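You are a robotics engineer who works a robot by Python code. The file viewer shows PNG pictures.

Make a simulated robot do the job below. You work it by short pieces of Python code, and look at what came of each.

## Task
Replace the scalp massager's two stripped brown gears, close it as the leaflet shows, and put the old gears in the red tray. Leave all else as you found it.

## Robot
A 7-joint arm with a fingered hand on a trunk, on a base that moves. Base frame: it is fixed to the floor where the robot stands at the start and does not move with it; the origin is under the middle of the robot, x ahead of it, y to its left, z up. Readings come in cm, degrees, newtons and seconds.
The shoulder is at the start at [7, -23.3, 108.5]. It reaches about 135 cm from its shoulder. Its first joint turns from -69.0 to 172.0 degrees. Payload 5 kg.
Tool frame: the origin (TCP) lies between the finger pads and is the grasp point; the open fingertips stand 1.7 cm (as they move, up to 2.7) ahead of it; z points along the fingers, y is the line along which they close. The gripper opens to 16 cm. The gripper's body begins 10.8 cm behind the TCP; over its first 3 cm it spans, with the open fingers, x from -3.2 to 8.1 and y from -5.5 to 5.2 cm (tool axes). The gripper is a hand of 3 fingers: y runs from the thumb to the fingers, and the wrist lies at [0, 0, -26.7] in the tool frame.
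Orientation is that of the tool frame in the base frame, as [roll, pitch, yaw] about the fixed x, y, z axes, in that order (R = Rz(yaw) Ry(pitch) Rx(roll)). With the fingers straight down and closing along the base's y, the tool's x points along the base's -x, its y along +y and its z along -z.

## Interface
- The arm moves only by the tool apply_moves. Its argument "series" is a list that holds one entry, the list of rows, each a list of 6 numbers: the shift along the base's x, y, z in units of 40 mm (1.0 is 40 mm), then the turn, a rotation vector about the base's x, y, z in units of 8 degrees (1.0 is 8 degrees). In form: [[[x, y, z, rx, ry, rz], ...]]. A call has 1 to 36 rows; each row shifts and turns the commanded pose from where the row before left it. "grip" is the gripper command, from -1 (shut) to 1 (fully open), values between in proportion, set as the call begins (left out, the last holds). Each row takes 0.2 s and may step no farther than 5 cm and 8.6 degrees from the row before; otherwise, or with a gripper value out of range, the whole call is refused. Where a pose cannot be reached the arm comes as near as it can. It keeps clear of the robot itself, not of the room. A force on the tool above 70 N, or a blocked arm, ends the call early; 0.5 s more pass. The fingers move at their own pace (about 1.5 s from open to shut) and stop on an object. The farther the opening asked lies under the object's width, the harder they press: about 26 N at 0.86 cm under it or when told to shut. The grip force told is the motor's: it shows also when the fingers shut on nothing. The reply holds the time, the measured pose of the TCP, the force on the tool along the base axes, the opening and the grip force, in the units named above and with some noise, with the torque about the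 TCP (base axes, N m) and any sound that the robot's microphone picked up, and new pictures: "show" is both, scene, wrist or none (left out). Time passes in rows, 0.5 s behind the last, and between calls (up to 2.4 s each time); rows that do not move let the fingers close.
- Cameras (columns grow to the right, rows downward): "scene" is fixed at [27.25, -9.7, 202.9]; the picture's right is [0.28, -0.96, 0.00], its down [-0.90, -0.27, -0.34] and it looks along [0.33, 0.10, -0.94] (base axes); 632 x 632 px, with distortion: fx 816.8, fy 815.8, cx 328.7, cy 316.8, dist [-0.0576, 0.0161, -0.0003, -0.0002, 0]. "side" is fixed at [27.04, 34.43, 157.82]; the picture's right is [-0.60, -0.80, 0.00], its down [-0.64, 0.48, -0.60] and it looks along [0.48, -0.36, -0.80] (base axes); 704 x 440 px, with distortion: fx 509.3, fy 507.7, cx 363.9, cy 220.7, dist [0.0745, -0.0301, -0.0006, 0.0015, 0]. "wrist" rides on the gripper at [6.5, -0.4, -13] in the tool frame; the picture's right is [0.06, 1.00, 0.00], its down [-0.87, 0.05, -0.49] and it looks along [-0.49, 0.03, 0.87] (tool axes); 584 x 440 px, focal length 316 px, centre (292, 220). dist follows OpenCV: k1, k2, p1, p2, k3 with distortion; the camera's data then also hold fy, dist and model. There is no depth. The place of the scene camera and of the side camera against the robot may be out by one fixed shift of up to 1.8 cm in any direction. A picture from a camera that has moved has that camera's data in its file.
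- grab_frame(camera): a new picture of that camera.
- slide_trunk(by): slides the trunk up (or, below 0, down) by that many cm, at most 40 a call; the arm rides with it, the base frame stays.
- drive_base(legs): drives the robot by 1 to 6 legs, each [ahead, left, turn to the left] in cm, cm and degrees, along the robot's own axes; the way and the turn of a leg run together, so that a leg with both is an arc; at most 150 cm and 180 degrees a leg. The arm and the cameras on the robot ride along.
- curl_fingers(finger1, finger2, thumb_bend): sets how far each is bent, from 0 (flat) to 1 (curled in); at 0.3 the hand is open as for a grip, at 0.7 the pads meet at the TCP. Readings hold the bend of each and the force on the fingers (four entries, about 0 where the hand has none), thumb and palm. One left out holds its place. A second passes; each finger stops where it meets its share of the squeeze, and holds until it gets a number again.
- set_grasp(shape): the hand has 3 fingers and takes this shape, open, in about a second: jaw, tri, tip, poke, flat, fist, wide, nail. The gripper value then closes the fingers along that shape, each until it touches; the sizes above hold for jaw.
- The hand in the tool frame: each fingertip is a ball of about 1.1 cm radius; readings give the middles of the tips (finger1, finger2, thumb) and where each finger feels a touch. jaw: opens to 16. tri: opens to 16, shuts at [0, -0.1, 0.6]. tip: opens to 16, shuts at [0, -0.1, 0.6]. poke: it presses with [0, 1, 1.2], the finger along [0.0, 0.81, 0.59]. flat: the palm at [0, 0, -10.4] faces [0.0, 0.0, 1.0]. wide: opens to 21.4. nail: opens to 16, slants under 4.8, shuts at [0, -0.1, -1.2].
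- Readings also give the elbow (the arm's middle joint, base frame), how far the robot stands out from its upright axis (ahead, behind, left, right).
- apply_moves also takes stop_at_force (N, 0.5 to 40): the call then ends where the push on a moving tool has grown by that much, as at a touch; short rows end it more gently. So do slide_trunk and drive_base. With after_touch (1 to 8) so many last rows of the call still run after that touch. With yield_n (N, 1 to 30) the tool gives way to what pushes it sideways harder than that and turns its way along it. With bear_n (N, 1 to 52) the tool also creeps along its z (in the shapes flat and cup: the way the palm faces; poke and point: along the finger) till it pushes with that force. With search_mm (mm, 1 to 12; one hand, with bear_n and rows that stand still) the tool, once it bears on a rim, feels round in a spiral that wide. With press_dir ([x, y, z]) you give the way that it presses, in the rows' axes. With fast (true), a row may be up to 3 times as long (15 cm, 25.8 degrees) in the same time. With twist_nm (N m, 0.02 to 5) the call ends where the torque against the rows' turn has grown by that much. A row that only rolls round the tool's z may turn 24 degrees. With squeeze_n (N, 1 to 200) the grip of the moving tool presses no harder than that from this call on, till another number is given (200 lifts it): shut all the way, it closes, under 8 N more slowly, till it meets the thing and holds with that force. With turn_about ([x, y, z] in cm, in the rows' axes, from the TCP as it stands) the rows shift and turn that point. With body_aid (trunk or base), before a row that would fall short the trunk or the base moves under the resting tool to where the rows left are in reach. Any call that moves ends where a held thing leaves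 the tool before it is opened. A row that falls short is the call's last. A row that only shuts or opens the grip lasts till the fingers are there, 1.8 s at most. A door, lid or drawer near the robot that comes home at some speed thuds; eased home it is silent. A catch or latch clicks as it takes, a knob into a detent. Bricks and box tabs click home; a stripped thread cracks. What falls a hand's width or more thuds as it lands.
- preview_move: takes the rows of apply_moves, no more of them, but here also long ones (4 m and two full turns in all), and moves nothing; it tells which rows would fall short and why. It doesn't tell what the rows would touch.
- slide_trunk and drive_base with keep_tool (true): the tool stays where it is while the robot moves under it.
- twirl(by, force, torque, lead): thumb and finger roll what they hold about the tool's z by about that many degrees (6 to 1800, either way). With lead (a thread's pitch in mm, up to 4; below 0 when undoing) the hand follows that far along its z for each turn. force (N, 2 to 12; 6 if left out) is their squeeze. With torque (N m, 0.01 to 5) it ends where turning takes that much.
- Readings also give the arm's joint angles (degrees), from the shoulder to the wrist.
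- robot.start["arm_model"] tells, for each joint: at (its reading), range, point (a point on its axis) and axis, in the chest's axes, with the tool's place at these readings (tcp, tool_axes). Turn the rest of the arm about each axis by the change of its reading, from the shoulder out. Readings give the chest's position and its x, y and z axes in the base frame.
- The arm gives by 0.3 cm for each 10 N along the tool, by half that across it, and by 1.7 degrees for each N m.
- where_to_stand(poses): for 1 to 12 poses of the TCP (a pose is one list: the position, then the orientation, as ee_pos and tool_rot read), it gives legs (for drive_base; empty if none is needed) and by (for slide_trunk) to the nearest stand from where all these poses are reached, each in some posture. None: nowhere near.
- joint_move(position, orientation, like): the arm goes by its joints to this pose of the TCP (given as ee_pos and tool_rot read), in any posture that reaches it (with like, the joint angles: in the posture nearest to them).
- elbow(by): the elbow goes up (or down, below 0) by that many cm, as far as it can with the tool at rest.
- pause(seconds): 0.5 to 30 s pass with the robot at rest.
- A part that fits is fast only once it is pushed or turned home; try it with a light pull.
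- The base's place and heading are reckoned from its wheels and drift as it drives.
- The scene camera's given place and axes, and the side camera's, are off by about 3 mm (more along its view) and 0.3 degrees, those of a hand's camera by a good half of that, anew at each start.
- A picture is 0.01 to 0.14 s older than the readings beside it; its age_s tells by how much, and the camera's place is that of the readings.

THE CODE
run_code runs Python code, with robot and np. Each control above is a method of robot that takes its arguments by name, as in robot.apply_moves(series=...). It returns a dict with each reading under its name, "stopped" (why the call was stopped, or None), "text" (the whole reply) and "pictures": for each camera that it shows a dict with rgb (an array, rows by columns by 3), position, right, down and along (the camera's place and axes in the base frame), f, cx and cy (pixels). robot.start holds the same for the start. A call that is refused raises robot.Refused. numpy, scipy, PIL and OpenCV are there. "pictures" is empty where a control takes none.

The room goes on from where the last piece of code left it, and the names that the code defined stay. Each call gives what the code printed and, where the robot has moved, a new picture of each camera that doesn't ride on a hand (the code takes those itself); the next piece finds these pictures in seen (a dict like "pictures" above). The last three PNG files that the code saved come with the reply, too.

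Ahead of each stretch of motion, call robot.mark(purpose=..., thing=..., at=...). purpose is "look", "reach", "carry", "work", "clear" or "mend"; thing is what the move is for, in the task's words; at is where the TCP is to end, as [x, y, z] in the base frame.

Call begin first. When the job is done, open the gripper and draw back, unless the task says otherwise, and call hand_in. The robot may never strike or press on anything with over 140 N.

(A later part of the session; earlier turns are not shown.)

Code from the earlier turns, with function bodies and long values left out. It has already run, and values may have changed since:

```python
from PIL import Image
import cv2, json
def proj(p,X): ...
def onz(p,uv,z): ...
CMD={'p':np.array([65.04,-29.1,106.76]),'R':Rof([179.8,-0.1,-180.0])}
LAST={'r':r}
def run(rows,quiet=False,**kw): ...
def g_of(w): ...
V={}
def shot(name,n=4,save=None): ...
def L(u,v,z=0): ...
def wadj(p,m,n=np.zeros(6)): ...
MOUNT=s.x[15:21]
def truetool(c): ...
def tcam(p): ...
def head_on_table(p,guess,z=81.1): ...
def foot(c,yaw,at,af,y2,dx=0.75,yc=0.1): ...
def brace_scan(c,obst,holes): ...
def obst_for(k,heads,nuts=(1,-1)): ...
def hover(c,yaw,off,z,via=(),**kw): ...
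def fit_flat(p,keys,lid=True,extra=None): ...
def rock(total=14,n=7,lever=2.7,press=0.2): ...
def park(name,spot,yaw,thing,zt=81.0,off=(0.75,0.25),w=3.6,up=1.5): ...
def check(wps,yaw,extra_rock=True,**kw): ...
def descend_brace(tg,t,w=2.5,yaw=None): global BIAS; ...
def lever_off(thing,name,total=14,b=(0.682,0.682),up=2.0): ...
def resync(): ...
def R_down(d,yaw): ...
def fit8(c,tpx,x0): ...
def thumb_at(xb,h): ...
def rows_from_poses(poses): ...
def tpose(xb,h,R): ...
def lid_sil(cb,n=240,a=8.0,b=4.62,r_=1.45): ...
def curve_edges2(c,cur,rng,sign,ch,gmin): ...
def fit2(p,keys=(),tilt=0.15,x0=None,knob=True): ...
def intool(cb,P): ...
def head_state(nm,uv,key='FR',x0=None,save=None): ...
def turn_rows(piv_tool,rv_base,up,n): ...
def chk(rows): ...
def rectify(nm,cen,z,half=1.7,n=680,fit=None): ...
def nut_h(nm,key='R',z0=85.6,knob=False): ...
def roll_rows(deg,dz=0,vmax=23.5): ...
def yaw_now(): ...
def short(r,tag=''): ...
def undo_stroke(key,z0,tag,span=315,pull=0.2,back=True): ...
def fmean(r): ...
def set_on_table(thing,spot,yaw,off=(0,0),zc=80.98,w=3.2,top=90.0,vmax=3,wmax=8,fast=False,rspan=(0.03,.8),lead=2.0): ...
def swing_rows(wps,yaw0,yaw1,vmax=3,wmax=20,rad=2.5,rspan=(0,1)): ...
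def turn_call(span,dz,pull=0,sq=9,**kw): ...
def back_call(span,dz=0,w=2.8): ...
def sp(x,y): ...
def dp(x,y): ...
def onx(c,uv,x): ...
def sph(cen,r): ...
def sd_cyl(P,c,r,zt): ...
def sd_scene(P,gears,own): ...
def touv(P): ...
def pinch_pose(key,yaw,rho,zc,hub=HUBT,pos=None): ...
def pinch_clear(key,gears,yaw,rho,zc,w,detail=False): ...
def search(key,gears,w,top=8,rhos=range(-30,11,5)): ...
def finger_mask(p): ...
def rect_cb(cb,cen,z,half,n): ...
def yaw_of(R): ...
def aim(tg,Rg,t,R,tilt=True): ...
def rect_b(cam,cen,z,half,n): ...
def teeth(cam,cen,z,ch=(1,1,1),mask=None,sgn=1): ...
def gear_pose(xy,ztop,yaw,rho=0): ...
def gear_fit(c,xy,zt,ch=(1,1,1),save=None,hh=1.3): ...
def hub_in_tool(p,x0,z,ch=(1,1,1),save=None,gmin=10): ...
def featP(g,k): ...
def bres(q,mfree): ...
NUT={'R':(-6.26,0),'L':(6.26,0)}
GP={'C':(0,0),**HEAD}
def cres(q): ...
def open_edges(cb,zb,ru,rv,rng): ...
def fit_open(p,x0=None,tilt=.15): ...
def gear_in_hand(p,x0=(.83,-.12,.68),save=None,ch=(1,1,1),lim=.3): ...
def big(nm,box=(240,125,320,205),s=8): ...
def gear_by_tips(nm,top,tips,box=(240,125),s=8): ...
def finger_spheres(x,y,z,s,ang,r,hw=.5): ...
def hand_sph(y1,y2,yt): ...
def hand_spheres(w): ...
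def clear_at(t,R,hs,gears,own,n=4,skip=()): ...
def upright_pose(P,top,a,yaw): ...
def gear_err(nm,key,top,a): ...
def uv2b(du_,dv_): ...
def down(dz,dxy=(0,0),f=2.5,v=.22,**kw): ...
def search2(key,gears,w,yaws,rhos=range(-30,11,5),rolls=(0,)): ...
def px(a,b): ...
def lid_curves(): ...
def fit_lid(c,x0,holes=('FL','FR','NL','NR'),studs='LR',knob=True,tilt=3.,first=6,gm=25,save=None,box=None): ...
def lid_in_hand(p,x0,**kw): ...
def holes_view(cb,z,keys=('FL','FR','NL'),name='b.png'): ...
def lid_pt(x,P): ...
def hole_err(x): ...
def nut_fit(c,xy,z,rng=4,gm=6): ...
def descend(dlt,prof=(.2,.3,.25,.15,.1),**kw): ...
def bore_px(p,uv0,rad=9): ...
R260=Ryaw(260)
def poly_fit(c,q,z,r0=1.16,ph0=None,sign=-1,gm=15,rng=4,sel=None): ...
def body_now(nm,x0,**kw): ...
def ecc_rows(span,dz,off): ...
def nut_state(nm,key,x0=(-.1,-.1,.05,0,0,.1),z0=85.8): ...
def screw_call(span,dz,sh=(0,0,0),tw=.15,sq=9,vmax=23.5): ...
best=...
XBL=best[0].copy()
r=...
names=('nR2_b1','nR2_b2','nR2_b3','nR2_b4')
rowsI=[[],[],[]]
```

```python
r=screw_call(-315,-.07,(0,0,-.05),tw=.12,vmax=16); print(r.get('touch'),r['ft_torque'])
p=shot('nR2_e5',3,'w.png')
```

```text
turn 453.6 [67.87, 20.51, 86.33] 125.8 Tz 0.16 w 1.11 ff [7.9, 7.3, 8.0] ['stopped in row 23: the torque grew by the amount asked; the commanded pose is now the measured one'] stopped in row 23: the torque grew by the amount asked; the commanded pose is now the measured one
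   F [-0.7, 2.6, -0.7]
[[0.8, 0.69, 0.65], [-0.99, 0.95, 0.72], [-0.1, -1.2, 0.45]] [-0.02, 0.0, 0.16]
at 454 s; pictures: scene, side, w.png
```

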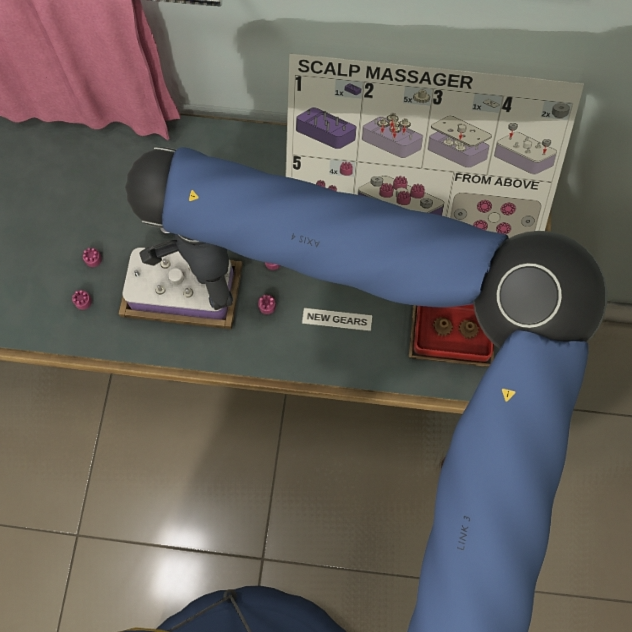

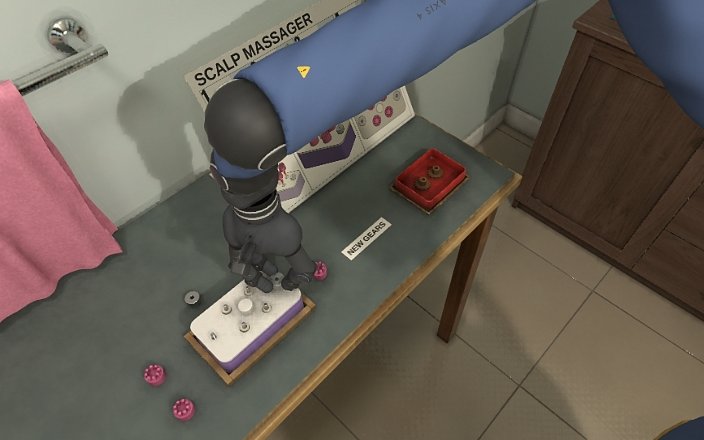

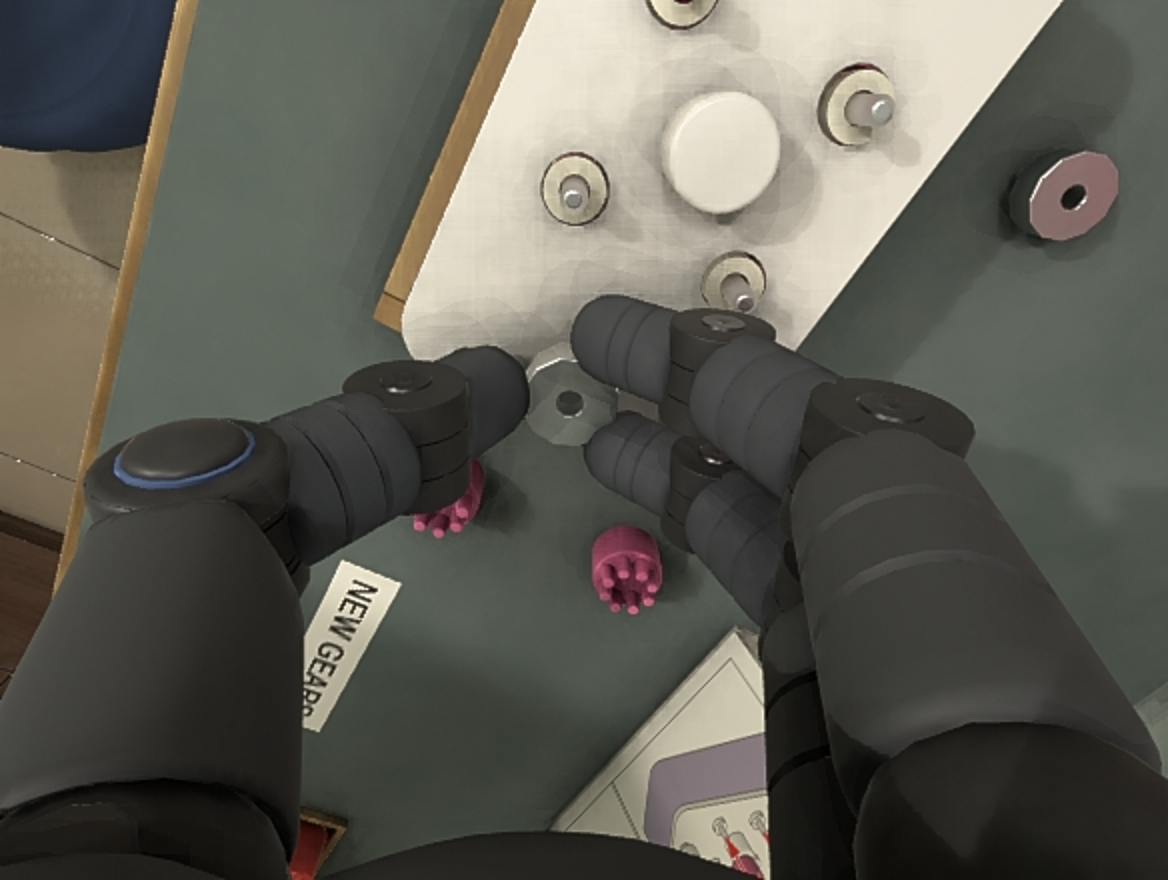

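```python
def cmp_nut(names,key,pins,x0s):
    rowsI=[[] for _ in range(1+len(pins))]
    for nm,x0 in zip(names,x0s):
        x_,cb_,t_,R_=body_now(nm,x0); nut_state(nm,key,x_,85.65)
        for i,(cen,z,h) in enumerate([(NUT[key],85.62,1.4)]+[(GP[k],85.65,.7) for k in pins]):
            im=rect_cb(cb_,cen,z,h,400).astype(float); im=(255*np.clip(im/np.percentile(im,99),0,1)**(1 if i else .8)).astype(np.uint8).copy(); cv2.drawMarker(im,(200,200),(255,0,0),cv2.MARKER_CROSS,20,1); rowsI[i].append(im)
    Image.fromarray(np.vstack([np.hstack(a) for a in rowsI])).save('b.png')
resync()
cmp_nut(('nR_c','nR_s1','nR2_e5'),'R',('NR','FL'),([-.08,-.03,.04,0,0,-.3],[-.18,-.1,.03,0,0,.1],[-.25,-.15,.03,0,0,0]))
```

```text
nR_c body [-0.08 -0.03  0.04 -0.32] top z 85.60 lat -0.00 r 0.325 in tool [0.07 0.29 0.68]
nR_s1 body [-0.18 -0.1   0.04  0.12] top z 85.79 lat 0.06 r 0.328 in tool [-0.08  0.06  0.46]
nR2_e5 body [-0.16 -0.15  0.04  0.35] top z 85.63 lat 0.07 r 0.329 in tool [-0.22 -0.    0.64]
at 454 s; pictures: b.png
```

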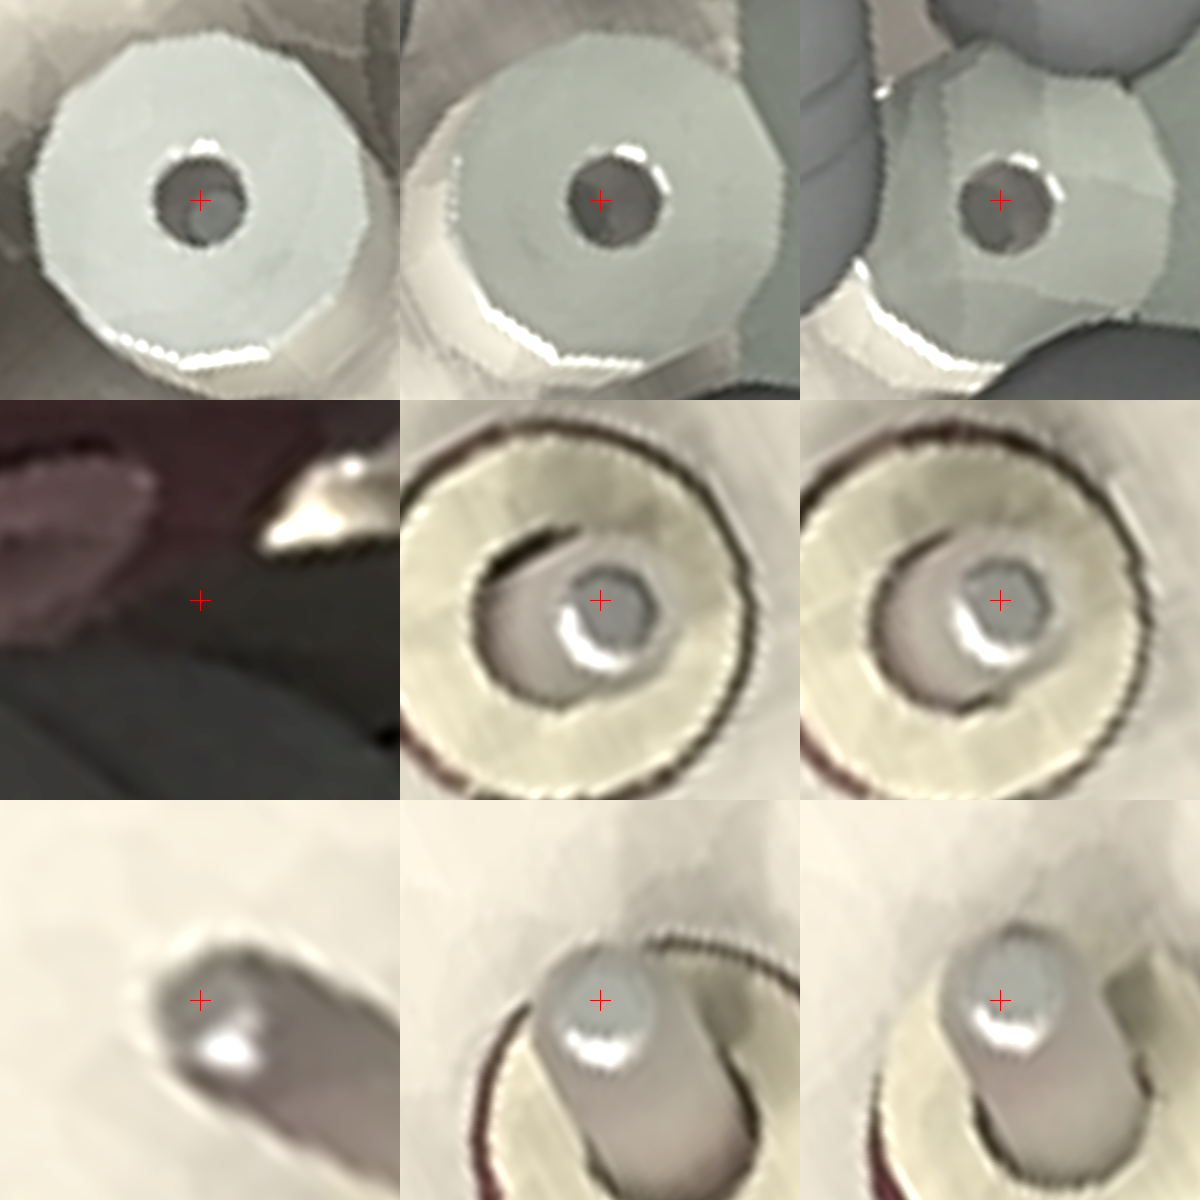

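```python
robot.mark(purpose='clear',thing='right thumb nut',at=(CMD['p']+[0,0,2]).tolist())
r=run([[0]*6,[0,0,.4/4,0,0,0],[0,0,.8/4,0,0,0]],grip=g_of(3.1),quiet=True); short(r,'open')
p=shot('nR2_done',3); nut_state('nR2_done','R',[-.2,-.15,.03,0,0,.2],85.62)
NLp=np.array([76.33,32.61]); y0=yaw_of(CMD['R']); y0=y0-360 if y0>180 else y0; print(y0)
robot.mark(purpose='reach',thing='left thumb nut',at=[76.33,32.61,81.05])
p0=CMD['p']
rows=swing_rows([p0+[.6,.5,1.3],np.r_[NLp-[1.5,2],88.4],np.r_[NLp,86.2],np.r_[NLp-[.12,0],83.2]],y0,190,vmax=2.6,wmax=22,rad=2.5,rspan=(.03,.8)); chk(rows); print(len(rows))
r=run(rows,fast=True,quiet=True); short(r,'hover')
p=shot('nL2_h',4,'w.png'); c=wadj(p,MOUNT); q,a,ph,n=poly_fit(c,NLp,80.56,rng=8); t,R=truetool(c); k=R.inv().apply(np.r_[q,80.56]-t); print(q,a,n,t,k)
```

```text
open 455.5 [67.98, 20.43, 87.41] 125.7 Tz 0.01 w 3.11 ff [0.0, 0.0, 0.1] [] 
nR2_done body [-0.11 -0.19 -0.02  0.34] top z 85.64 lat 0.07 r 0.326 in tool [-0.16 -0.01  1.86]
-54.19999999999999
20
hover 460.1 [76.36, 32.63, 83.14] 10.1 Tz -0.01 w 3.1 ff [0.1, 0.0, 0.1] [] 
[76.38592976 32.59320498] 1.1525034358349076 48 [76.33307117 32.74864847 83.19283144] [1.21403829e-03 1.62761570e-01 2.63291954e+00]
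at 460 s; pictures: scene, side, w.png
```

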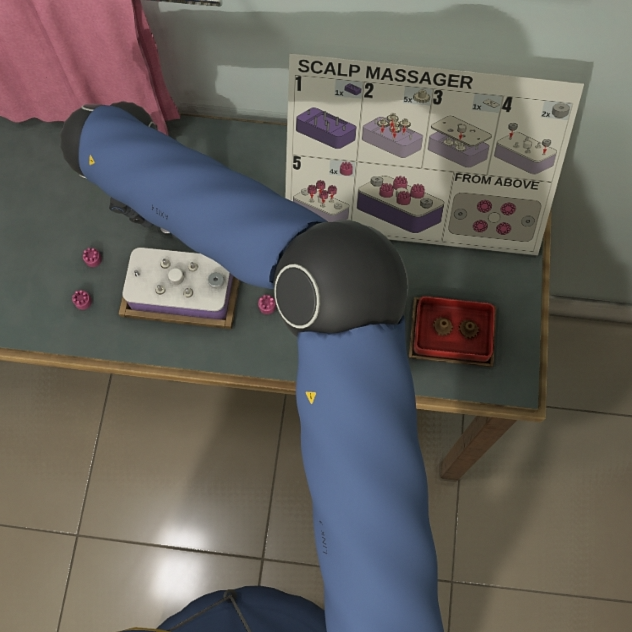

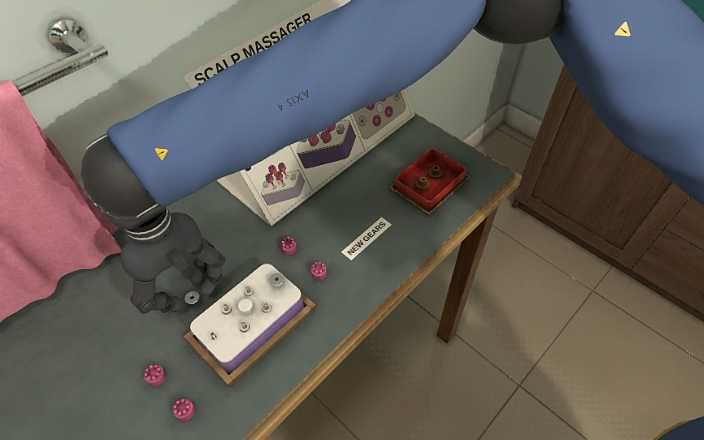

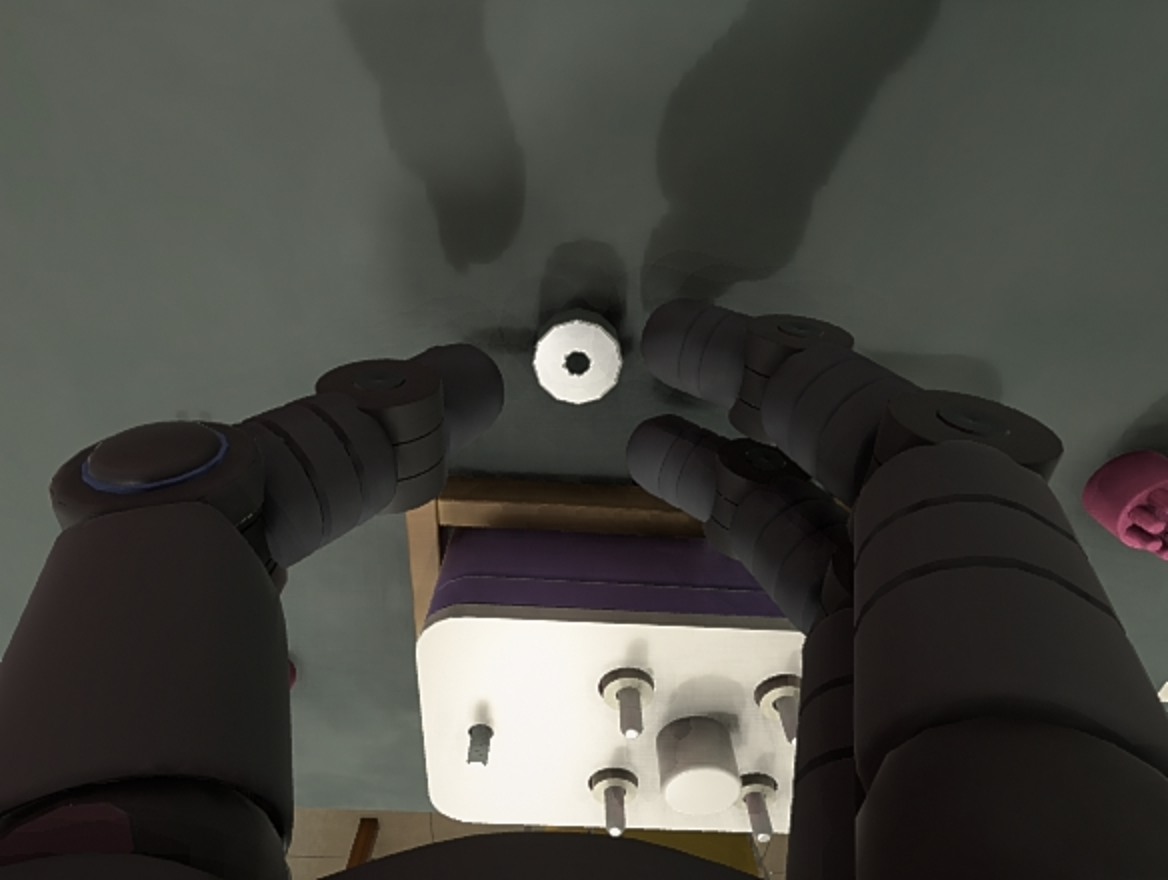

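```python
dlt=R.apply([0,.08,0]); dlt[2]=-2.1
r=descend(dlt); short(r,'down'); print(r['ft_force'])
p=shot('nL2_p',3); c=wadj(p,MOUNT); q,a,ph,n=poly_fit(c,q,80.56); t,R=truetool(c); k=R.inv().apply(np.r_[q,80.56]-t); print(q,a,n,np.round(k,2))
if np.abs(k[:2]).max()<.25 and max(r['finger forces'])<1.5:
    r=run(np.zeros((4,6)),grip=-1,squeeze_n=9,quiet=True); short(r,'close'); print(r['touch'],r['fingertips'])
p=shot('nL2_g',3); Image.fromarray(np.hstack([big(n,(230,130,350,250),5) for n in('nL2_p','nL2_g')])).save('b.png')
uv=bore_px(p,proj(tcam(p),np.r_[k[0],.2,.52])); NT=onz(tcam(p),uv,.52); print(uv,NT)
```

```text
down 461.5 [76.23, 32.54, 81.1] 10.1 Tz -0.02 w 3.1 ff [0.1, 0.0, 0.0] [] 
[-1.2, 0.6, 0.6]
[76.29841719 32.5031527 ] 1.1567257634522847 48 [0.06 0.1  0.55]
close 462.8 [76.26, 32.5, 81.09] 10.1 Tz 0.01 w 1.18 ff [2.2, 2.4, 4.9] ['mean force: [-0.1, -0.56, 1.43]'] 
[[0.85, 1.13, 0.54], [-1.09, 1.03, 0.78], [0.04, -0.67, 0.66]] [[1.49, 1.89, 0.59], [-1.51, 1.59, 0.75], [0.04, -1.64, 0.5]]
[292.31916082 197.22884799] [0.06924532 0.36211915 0.52      ]
at 463 s; pictures: scene, side, b.png
```

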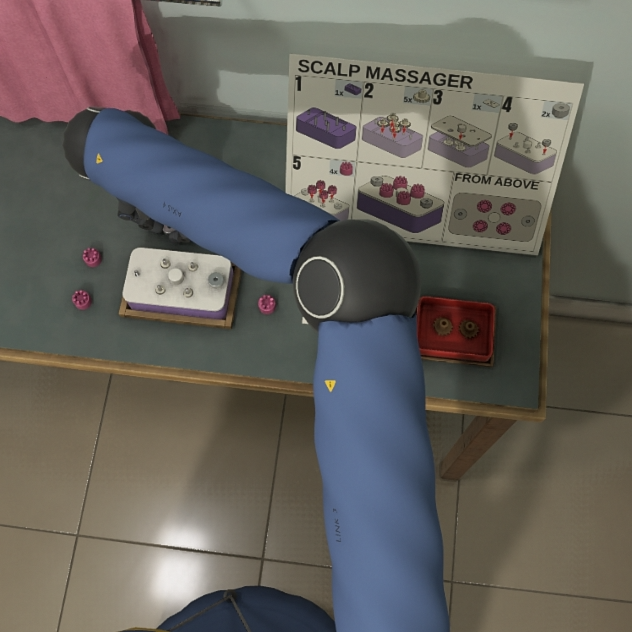

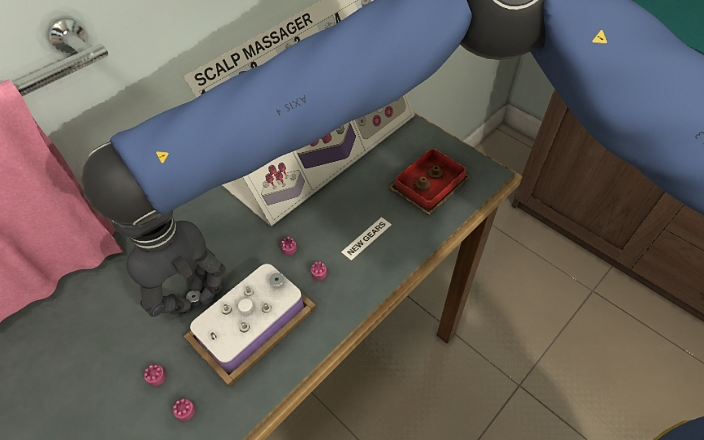

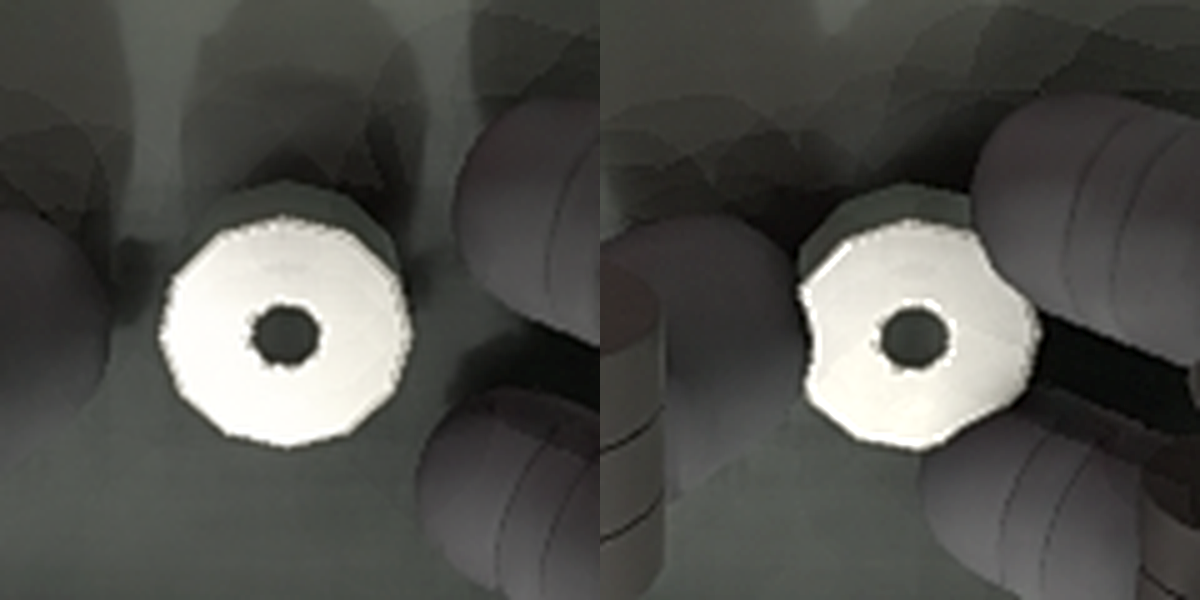

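```python
stud=L(*NUT['L'],85.21)+[-.2,-.08,.04]
tg=stud+[0,0,.42+1.4]-R260.apply(NT)-[.15,-.08,0]; print(tg)
robot.mark(purpose='carry',thing='left thumb nut onto its stud',at=(tg-[0,0,1.05]).tolist())
p0=CMD['p']+[0,0,.3]
rows=swing_rows([np.r_[p0[:2],88.3],np.r_[tg[:2],88.6],tg],190,260,vmax=2.2,wmax=8.3,rad=2.5,rspan=(.25,.92))
rows=np.r_[[[0,0,z/4,0,0,0] for z in(.1,.2)],rows]; rows[2:6,2]+=0; e=tg-(CMD['p']+rows[:,:3].sum(0)*4); print(e); rows[-4:,:3]+=e/16
chk(rows); print(len(rows),CMD['p']+rows[:,:3].sum(0)*4)
r=run(rows,quiet=True); short(r,'hover'); print(r['touch'],r['fingertips'])
p=shot('nL2_c',6,'w.png')
x,cb,q=fit_lid(wadj(p,MOUNT),[-.2,-.08,.04,0,0,.2],studs='',tilt=.3,knob=False,save='b.png',box=(100,100,480,400)); t,R=truetool(cb); print(np.round(x,2),q,t)
print('nut',nut_fit(tcam(p),NT,.52,rng=3),'stud',np.round(intool(cb,L(*NUT['L'],85.21)),2))
holes_view(cb,85.65,('FL','NL','FR'),'c.png')
```

```text
[65.27743747 32.92443833 87.59      ]
[ 0.   0.  -0.3]
19 [65.27743747 32.92443833 87.59      ]
hover 467.0 [65.44, 32.94, 87.44] 79.8 Tz 0.02 w 1.09 ff [4.1, 3.9, 7.9] [] 
[[0.94, 1.23, 0.62], [-0.87, 0.96, 0.57], [0.0, -0.63, 0.51]] [[1.42, 1.79, 0.63], [-1.5, 1.5, 0.7], [-0.02, -1.59, 0.5]]
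[-0.16 -0.02  0.05  0.17  0.21  0.49] 0.851063829787234 [65.57874059 33.02210958 87.40681277]
nut (array([0.06287089, 0.414132  ]), np.float64(0.32706509309514814), 48) stud [-0.02  0.42  2.2 ]
at 467 s; pictures: scene, side, w.png, b.png, c.png
```

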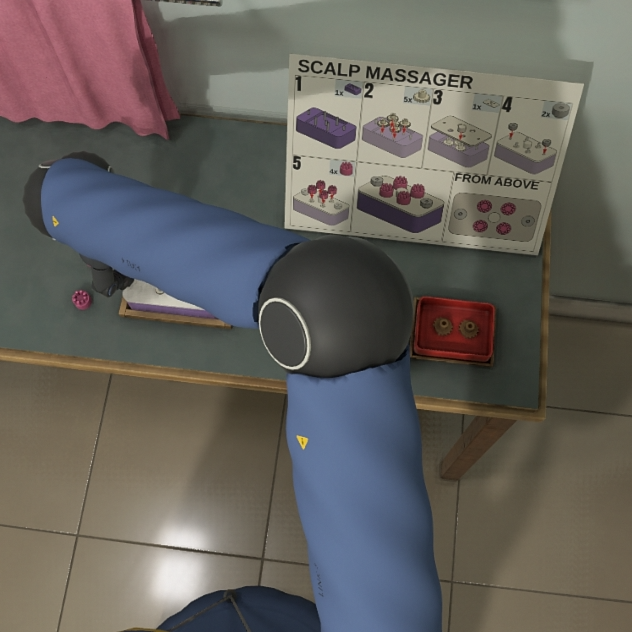

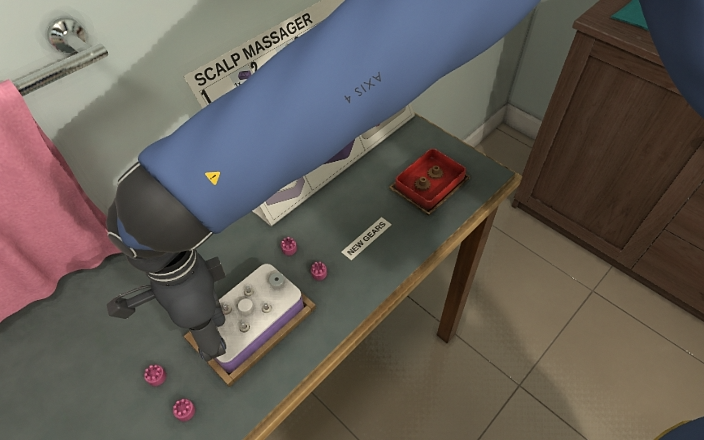

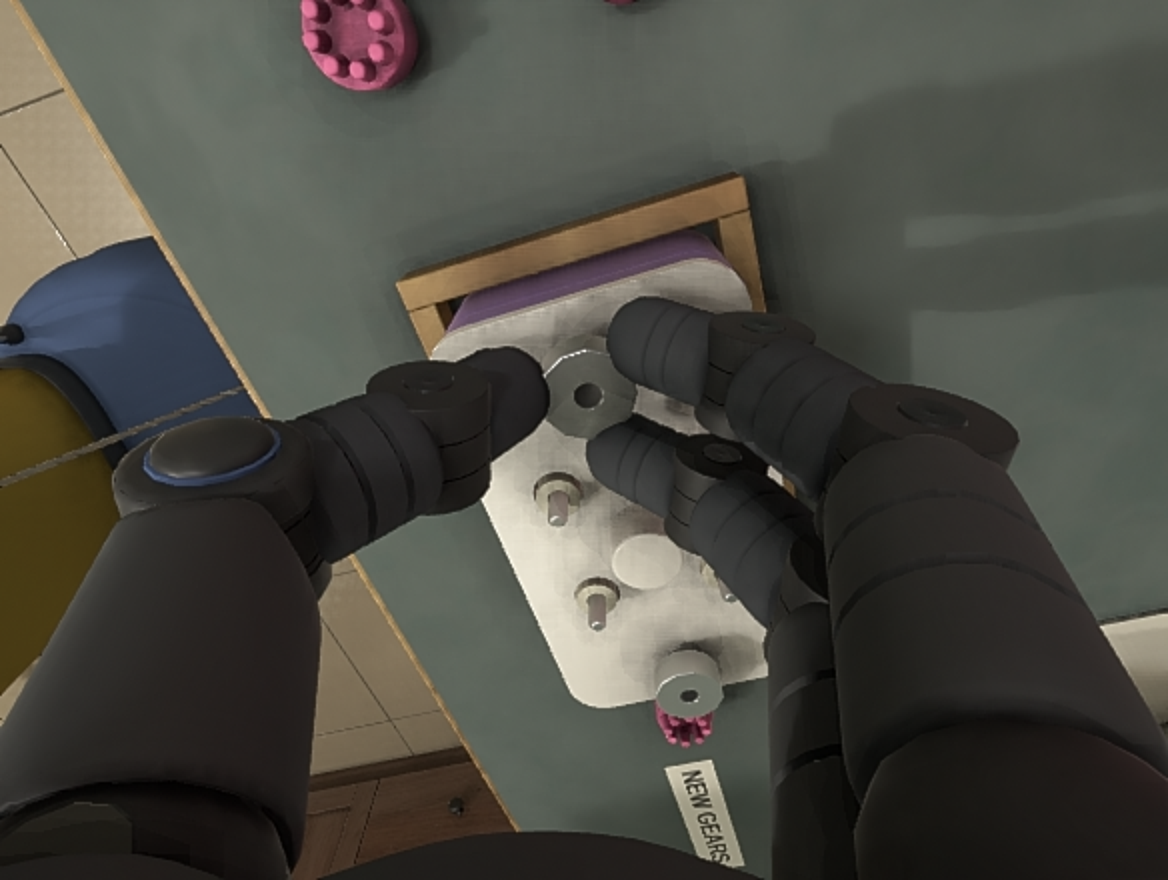

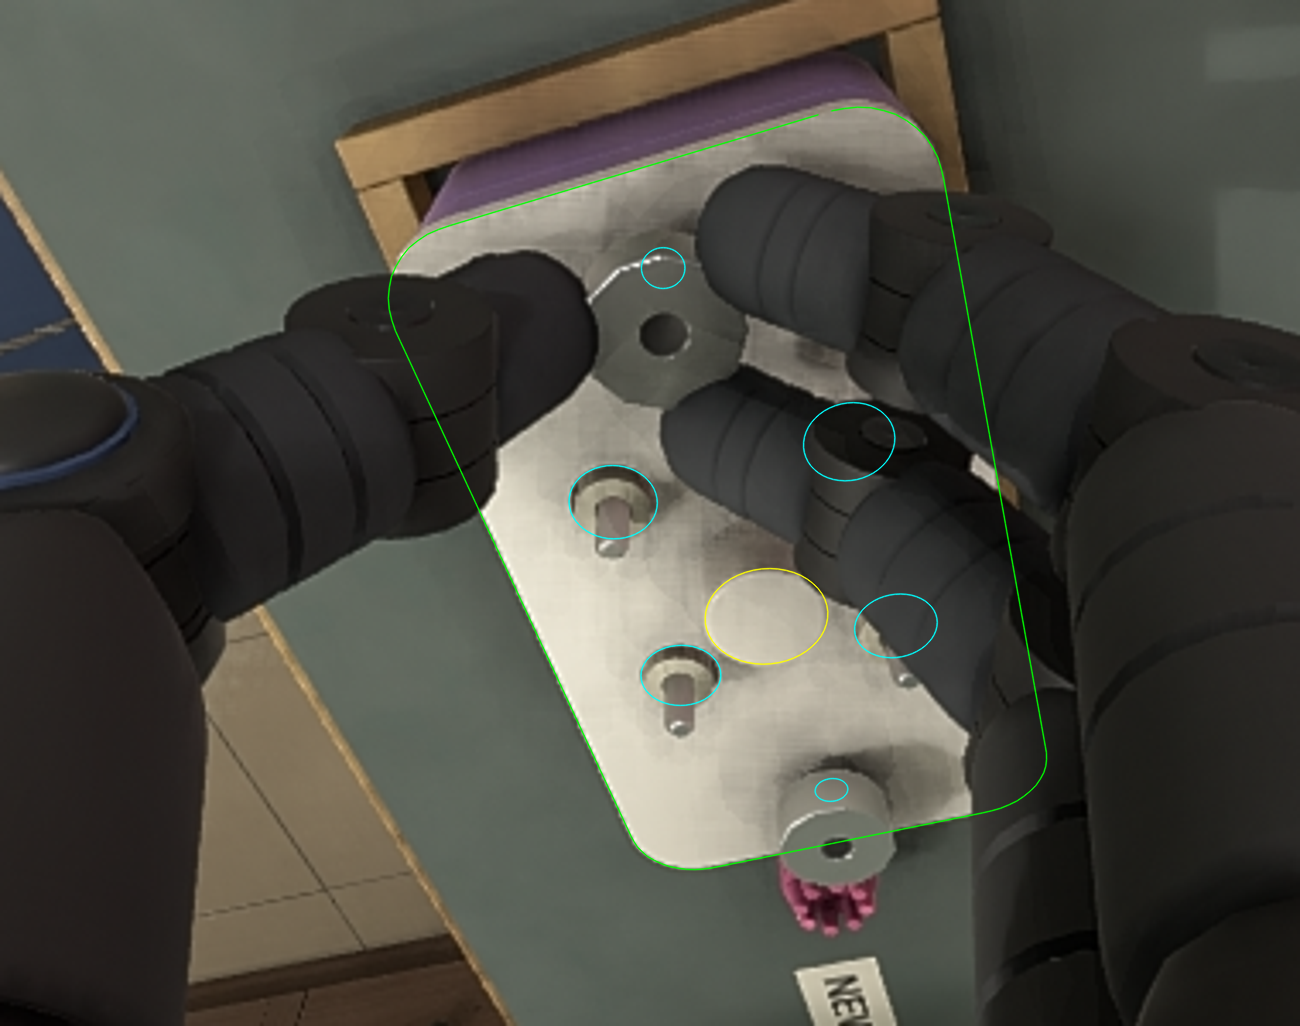

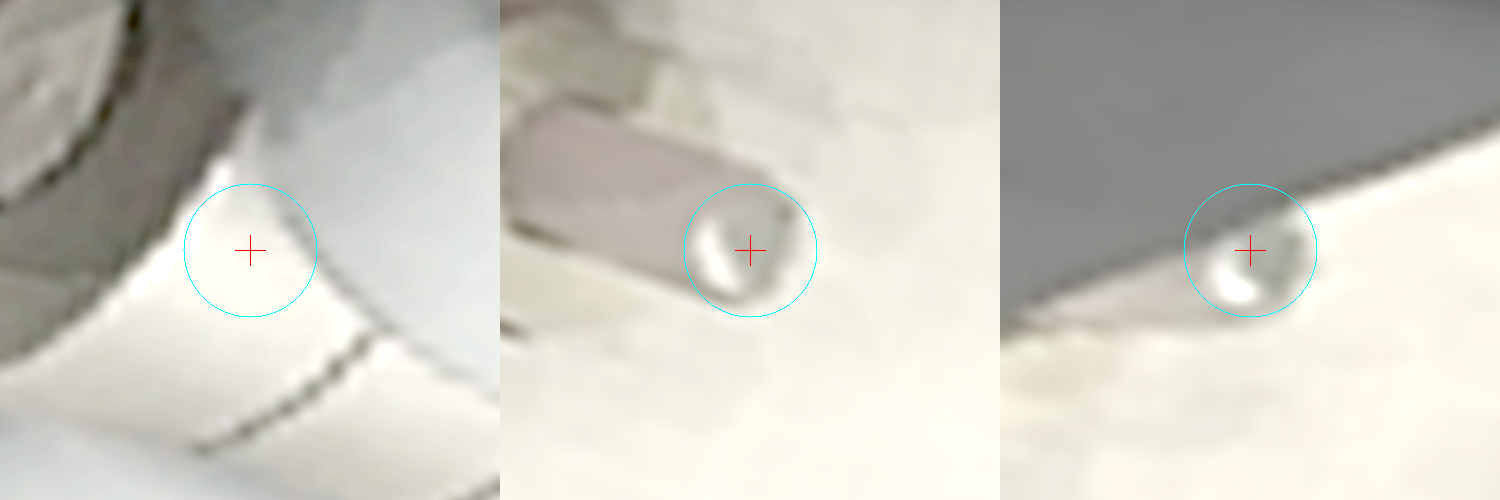

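```python
NT=np.array([.063,.414,.52])
dlt=R.apply(intool(cb,L(NUT['L'][0]+.02,.02,85.21))-NT); print(dlt)
r=down(1.1,dlt[:2],f=3,v=.14,quiet=True); short(r,'down'); print(r['touch'],r['ft_force'],CMD['p'])
p=shot('nL2_e',5); x,cb,t,R=body_now('nL2_e',x); st=intool(cb,L(*NUT['L'],85.21)); q=nut_fit(tcam(p),NT,.52,rng=3)[0]
print(np.round(x,2),'stud',np.round(st,2),'nut',np.round(q,2),t)
Image.fromarray(np.hstack([big(n,(255,160,325,230),8) for n in('nL2_c','nL2_e')])).save('b.png')
```

```text
[ 0.0134507  -0.05513321 -1.67814   ]
down 468.3 [65.17, 32.92, 87.19] 79.8 Tz 0.0 w 1.09 ff [4.4, 4.1, 8.4] ["stopped in row 4: the force on the tool changed by as much as was asked; the commanded pose now lies on the row's line, as far along as the tool got"] stopped in row 4: the force on the tool changed by as much as was asked; the commanded pose now lies on the row's line, as far along as the tool got
[[0.92, 1.29, 0.62], [-0.87, 0.99, 0.56], [0.07, -0.65, 0.47]] [-0.8, 0.6, 2.1] [65.29088818 32.86930512 87.127     ]
[-0.32  0.02  0.01  0.24  0.21  0.5 ] stud [0.02 0.41 1.97] nut [0.05 0.41] [65.57982325 32.98720977 87.18251502]
at 468 s; pictures: scene, side, b.png
```

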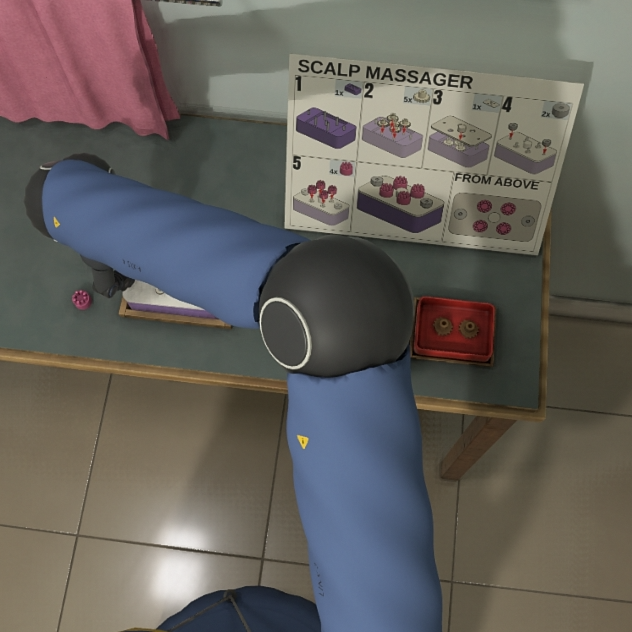

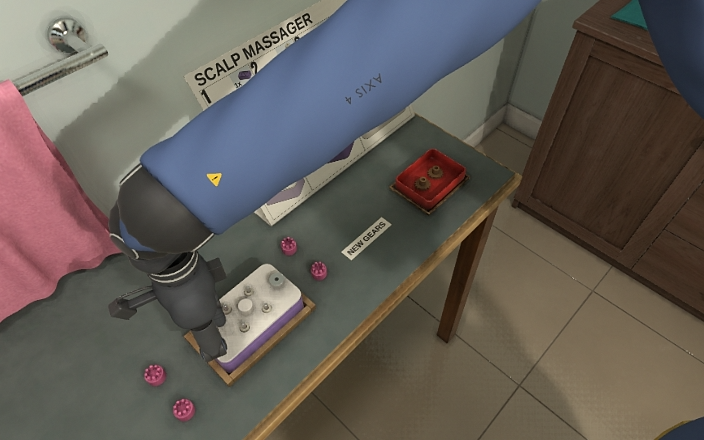

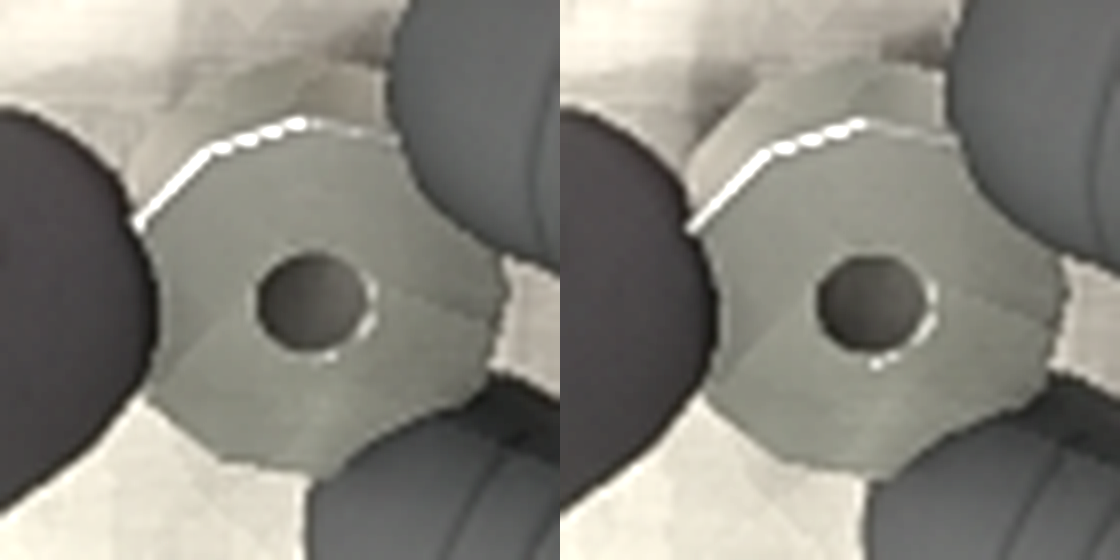

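```python
for nm in('nL_se','nL2_c','nL2_e'):
    for hs in(('NL','NR'),('FL','FR','NL','NR')):
        for kn in(False,True):
            x_,cb_,q_=fit_lid(wadj(V[nm],MOUNT),[-.2,0,.03,0,0,.2],studs='',tilt=.3,knob=kn,holes=hs,first=4)
            print(nm,len(hs),kn,np.round(x_,2),'stud top',np.round(intool(cb_,L(*NUT['L'],85.21)),2),'at 86.05',np.round(intool(cb_,L(*NUT['L'],86.05)),2))
zs=intool(fit_lid(wadj(V['nL_se'],MOUNT),[-.2,0,.03,0,0,.2],studs='',tilt=.3,knob=False,holes=('NL','NR'),first=4)[1],L(*NUT['L'],86.05))[2]
print('nut in nL_se',nut_fit(tcam(V['nL_se']),(0,0),zs,rng=3),zs)
ims=[]
for nm in('nL_se','nL2_e'):
    x_,cb_,q_=fit_lid(wadj(V[nm],MOUNT),[-.2,0,.03,0,0,.2],studs='',tilt=.3,knob=False,holes=('NL','NR'),first=4); row=[]
    for cen,z,h in((GP['NL'],85.65,.7),(GP['NR'],85.65,.7),(GP['FR'],85.65,.7)):
        im=rect_cb(cb_,cen,z,h,420).astype(float); im=(255*np.clip(im/np.percentile(im,99),0,1)).astype(np.uint8).copy(); cv2.drawMarker(im,(210,210),(255,0,0),cv2.MARKER_CROSS,20,1); row.append(im)
    ims.append(np.hstack(row))
Image.fromarray(np.vstack(ims)).save('b.png')
Image.fromarray(np.hstack([big(n,(245,155,335,235),8) for n in('nL_se','nL2_e')])).save('c.png')
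rr=robot.pause(seconds=1.0); print(rr['text'][:200])
```

```text
nL_se 2 False [-0.13 -0.04  0.01  0.34  0.08 -0.21] stud top [0.03 0.02 1.31] at 86.05 [0.03 0.02 0.47]
nL_se 2 True [-0.15 -0.06 -0.    0.36 -0.06 -0.21] stud top [0.01 0.01 1.33] at 86.05 [0.01 0.02 0.49]
nL_se 4 False [-0.13 -0.04  0.02  0.34  0.09 -0.2 ] stud top [0.04 0.02 1.31] at 86.05 [0.04 0.02 0.47]
nL_se 4 True [-0.15 -0.07 -0.01  0.35 -0.08 -0.22] stud top [0.   0.01 1.34] at 86.05 [0.   0.02 0.5 ]
nL2_c 2 False [-0.16 -0.05  0.04  0.22  0.09  0.41] stud top [-0.04  0.43  2.21] at 86.05 [-0.04  0.43  1.37]
nL2_c 2 True [-0.17 -0.06  0.04  0.3  -0.04  0.39] stud top [-0.05  0.43  2.2 ] at 86.05 [-0.05  0.43  1.36]
nL2_c 4 False [-0.16 -0.02  0.05  0.17  0.21  0.49] stud top [-0.02  0.42  2.2 ] at 86.05 [-0.02  0.42  1.36]
nL2_c 4 True [-0.17 -0.05  0.05  0.29 -0.01  0.43] stud top [-0.04  0.42  2.19] at 86.05 [-0.04  0.42  1.35]
nL2_e 2 False [-0.32  0.01  0.    0.25  0.14  0.47] stud top [0.01 0.41 1.98] at 86.05 [0.01 0.42 1.14]
nL2_e 2 True [-0.33  0.    0.    0.32  0.06  0.46] stud top [-0.    0.41  1.97] at 86.05 [-0.    0.41  1.13]
nL2_e 4 False [-0.32  0.02  0.    0.22  0.17  0.5 ] stud top [0.01 0.41 1.98] at 86.05 [0.01 0.41 1.14]
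nL2_e 4 True [-0.33  0.01  0.01  0.31  0.05  0.48] stud top [0.   0.41 1.97] at 86.05 [0.   0.41 1.13]
nut in nL_se (array([-0.06326282, -0.06146193]), np.float64(0.33198048362147564), 48) 0.470978741641062
t: 469.4
ee_pos: [65.18, 32.91, 87.19]
tool_rot: [-180.0, -0.3, 79.8]
ft_force: [0.5, 0.0, 1.5]
mean force: [-0.18, 0.29, 1.24]
ft_torque: [0.0, -0.02, 0.01]
gripper_width: 1.09
finger_force: 8.9
shap
at 469 s; pictures: scene, side, b.png, c.png
```

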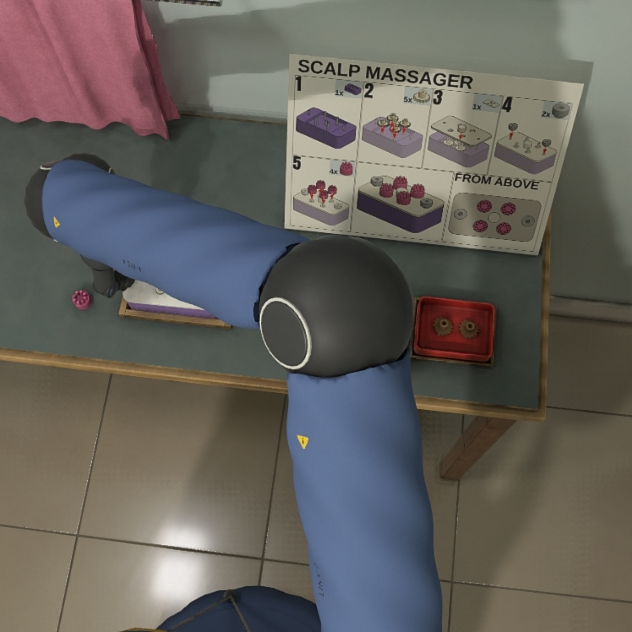

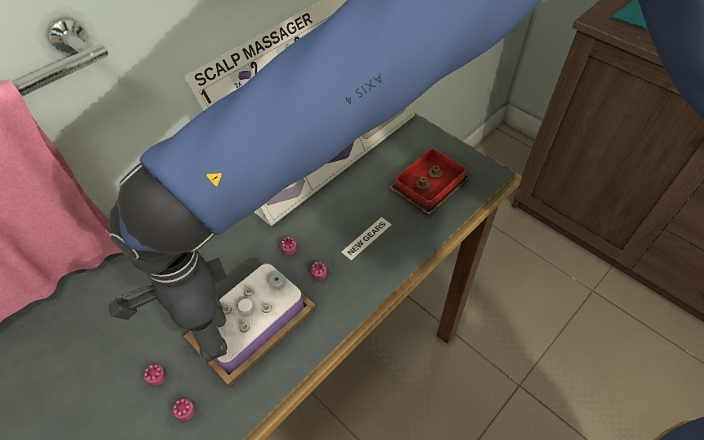

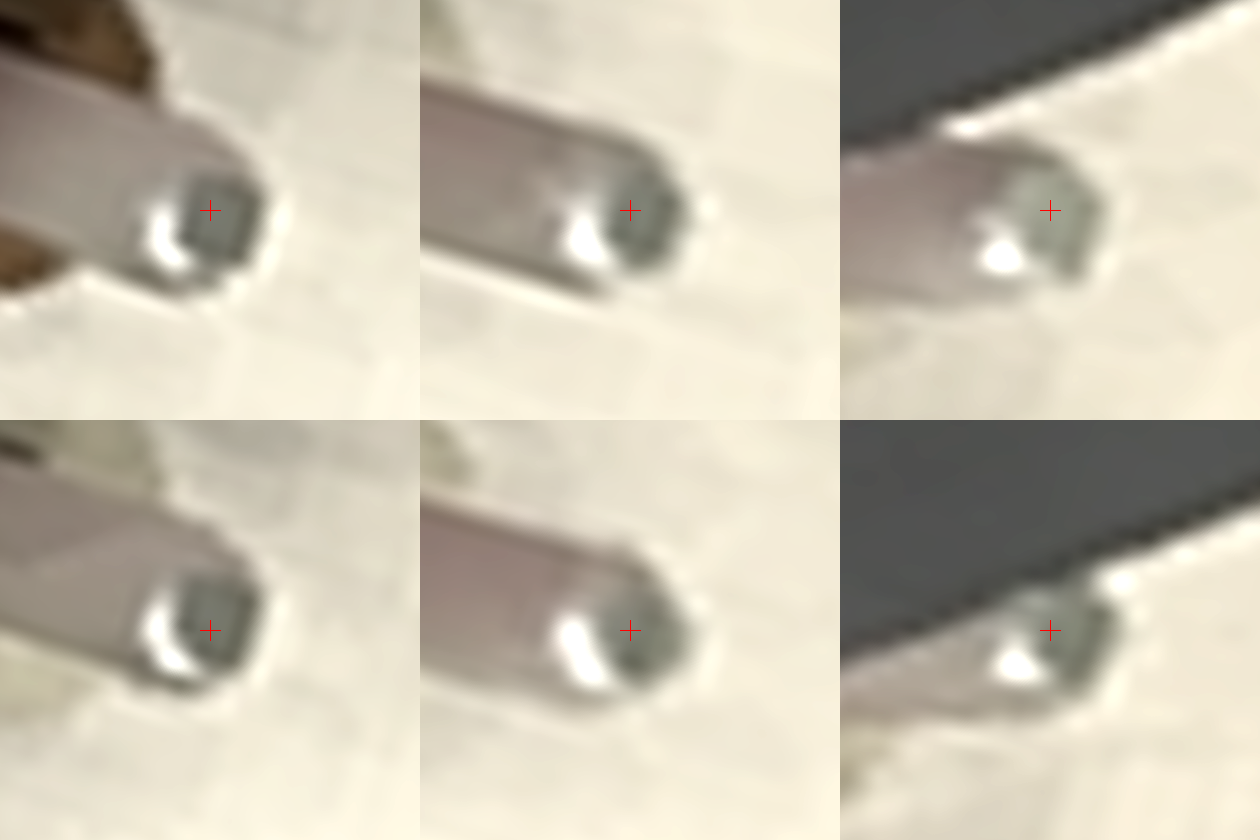

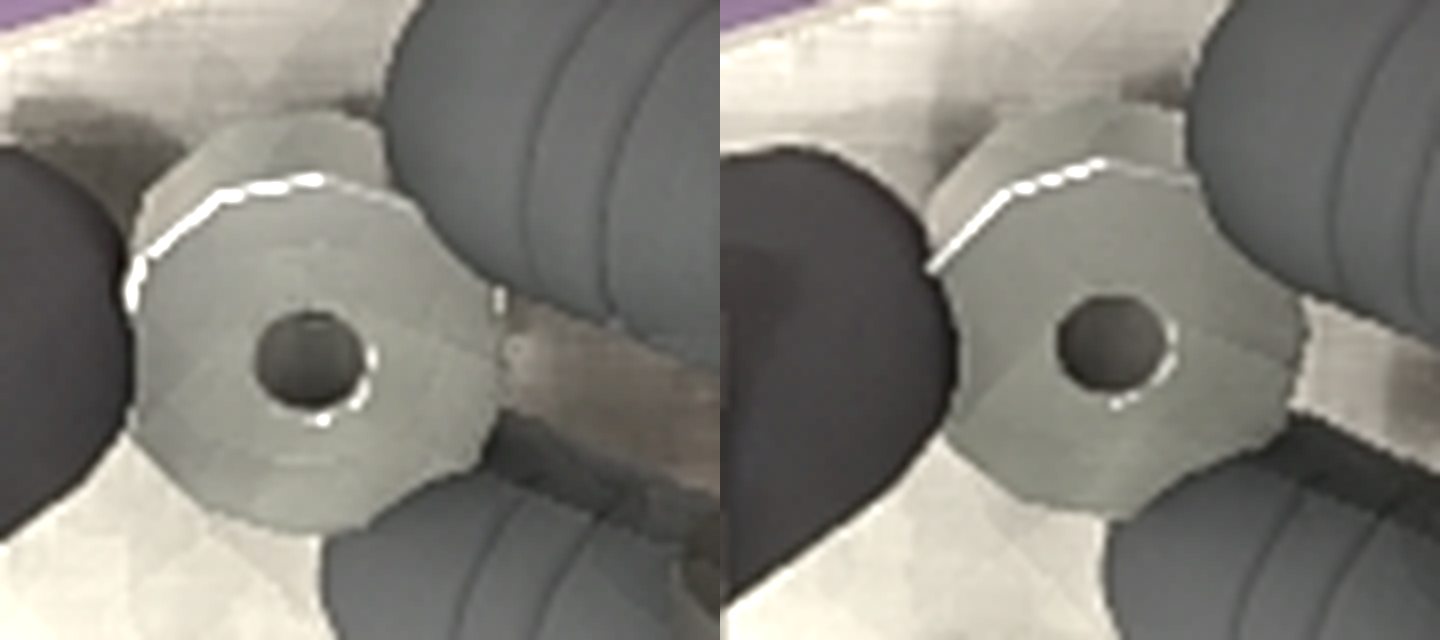

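```python
dlt=CMD['R'].apply([-.11,-.01,0])
rows=[[dlt[0]/8,dlt[1]/8,.02/4,0,0,0],[dlt[0]/8,dlt[1]/8,0,0,0,0]]+[[0,0,-.14/4,0,0,0]]*6
r=run(rows,stop_at_force=3,quiet=True); short(r,'down'); print(r['touch'],r['ft_force'])
p=shot('nL2_f',5); x,cb,t,R=body_now('nL2_f',x); st=intool(cb,L(*NUT['L'],85.21)); q=nut_fit(tcam(p),NT,.52,rng=3)[0]
print(np.round(x,2),'stud',np.round(st,2),'nut',np.round(q,2),t)
```

```text
down 471.8 [65.31, 32.91, 86.48] 79.8 Tz -0.01 w 1.16 ff [4.6, 3.9, 6.3] ["stopped in row 8: the force on the tool changed by as much as was asked; the commanded pose now lies on the row's line, as far along as the tool got"] stopped in row 8: the force on the tool changed by as much as was asked; the commanded pose now lies on the row's line, as far along as the tool got
[[0.9, 1.18, 0.62], [-0.93, 0.88, 0.6], [0.0, -0.66, 0.47]] [0.5, 0.5, 1.9]
[-0.32  0.06 -0.02  0.18  0.1   0.89] stud [0.09 0.3  1.26] nut [0.04 0.39] [65.68108709 32.89623886 86.46588489]
at 472 s; pictures: scene, side
```

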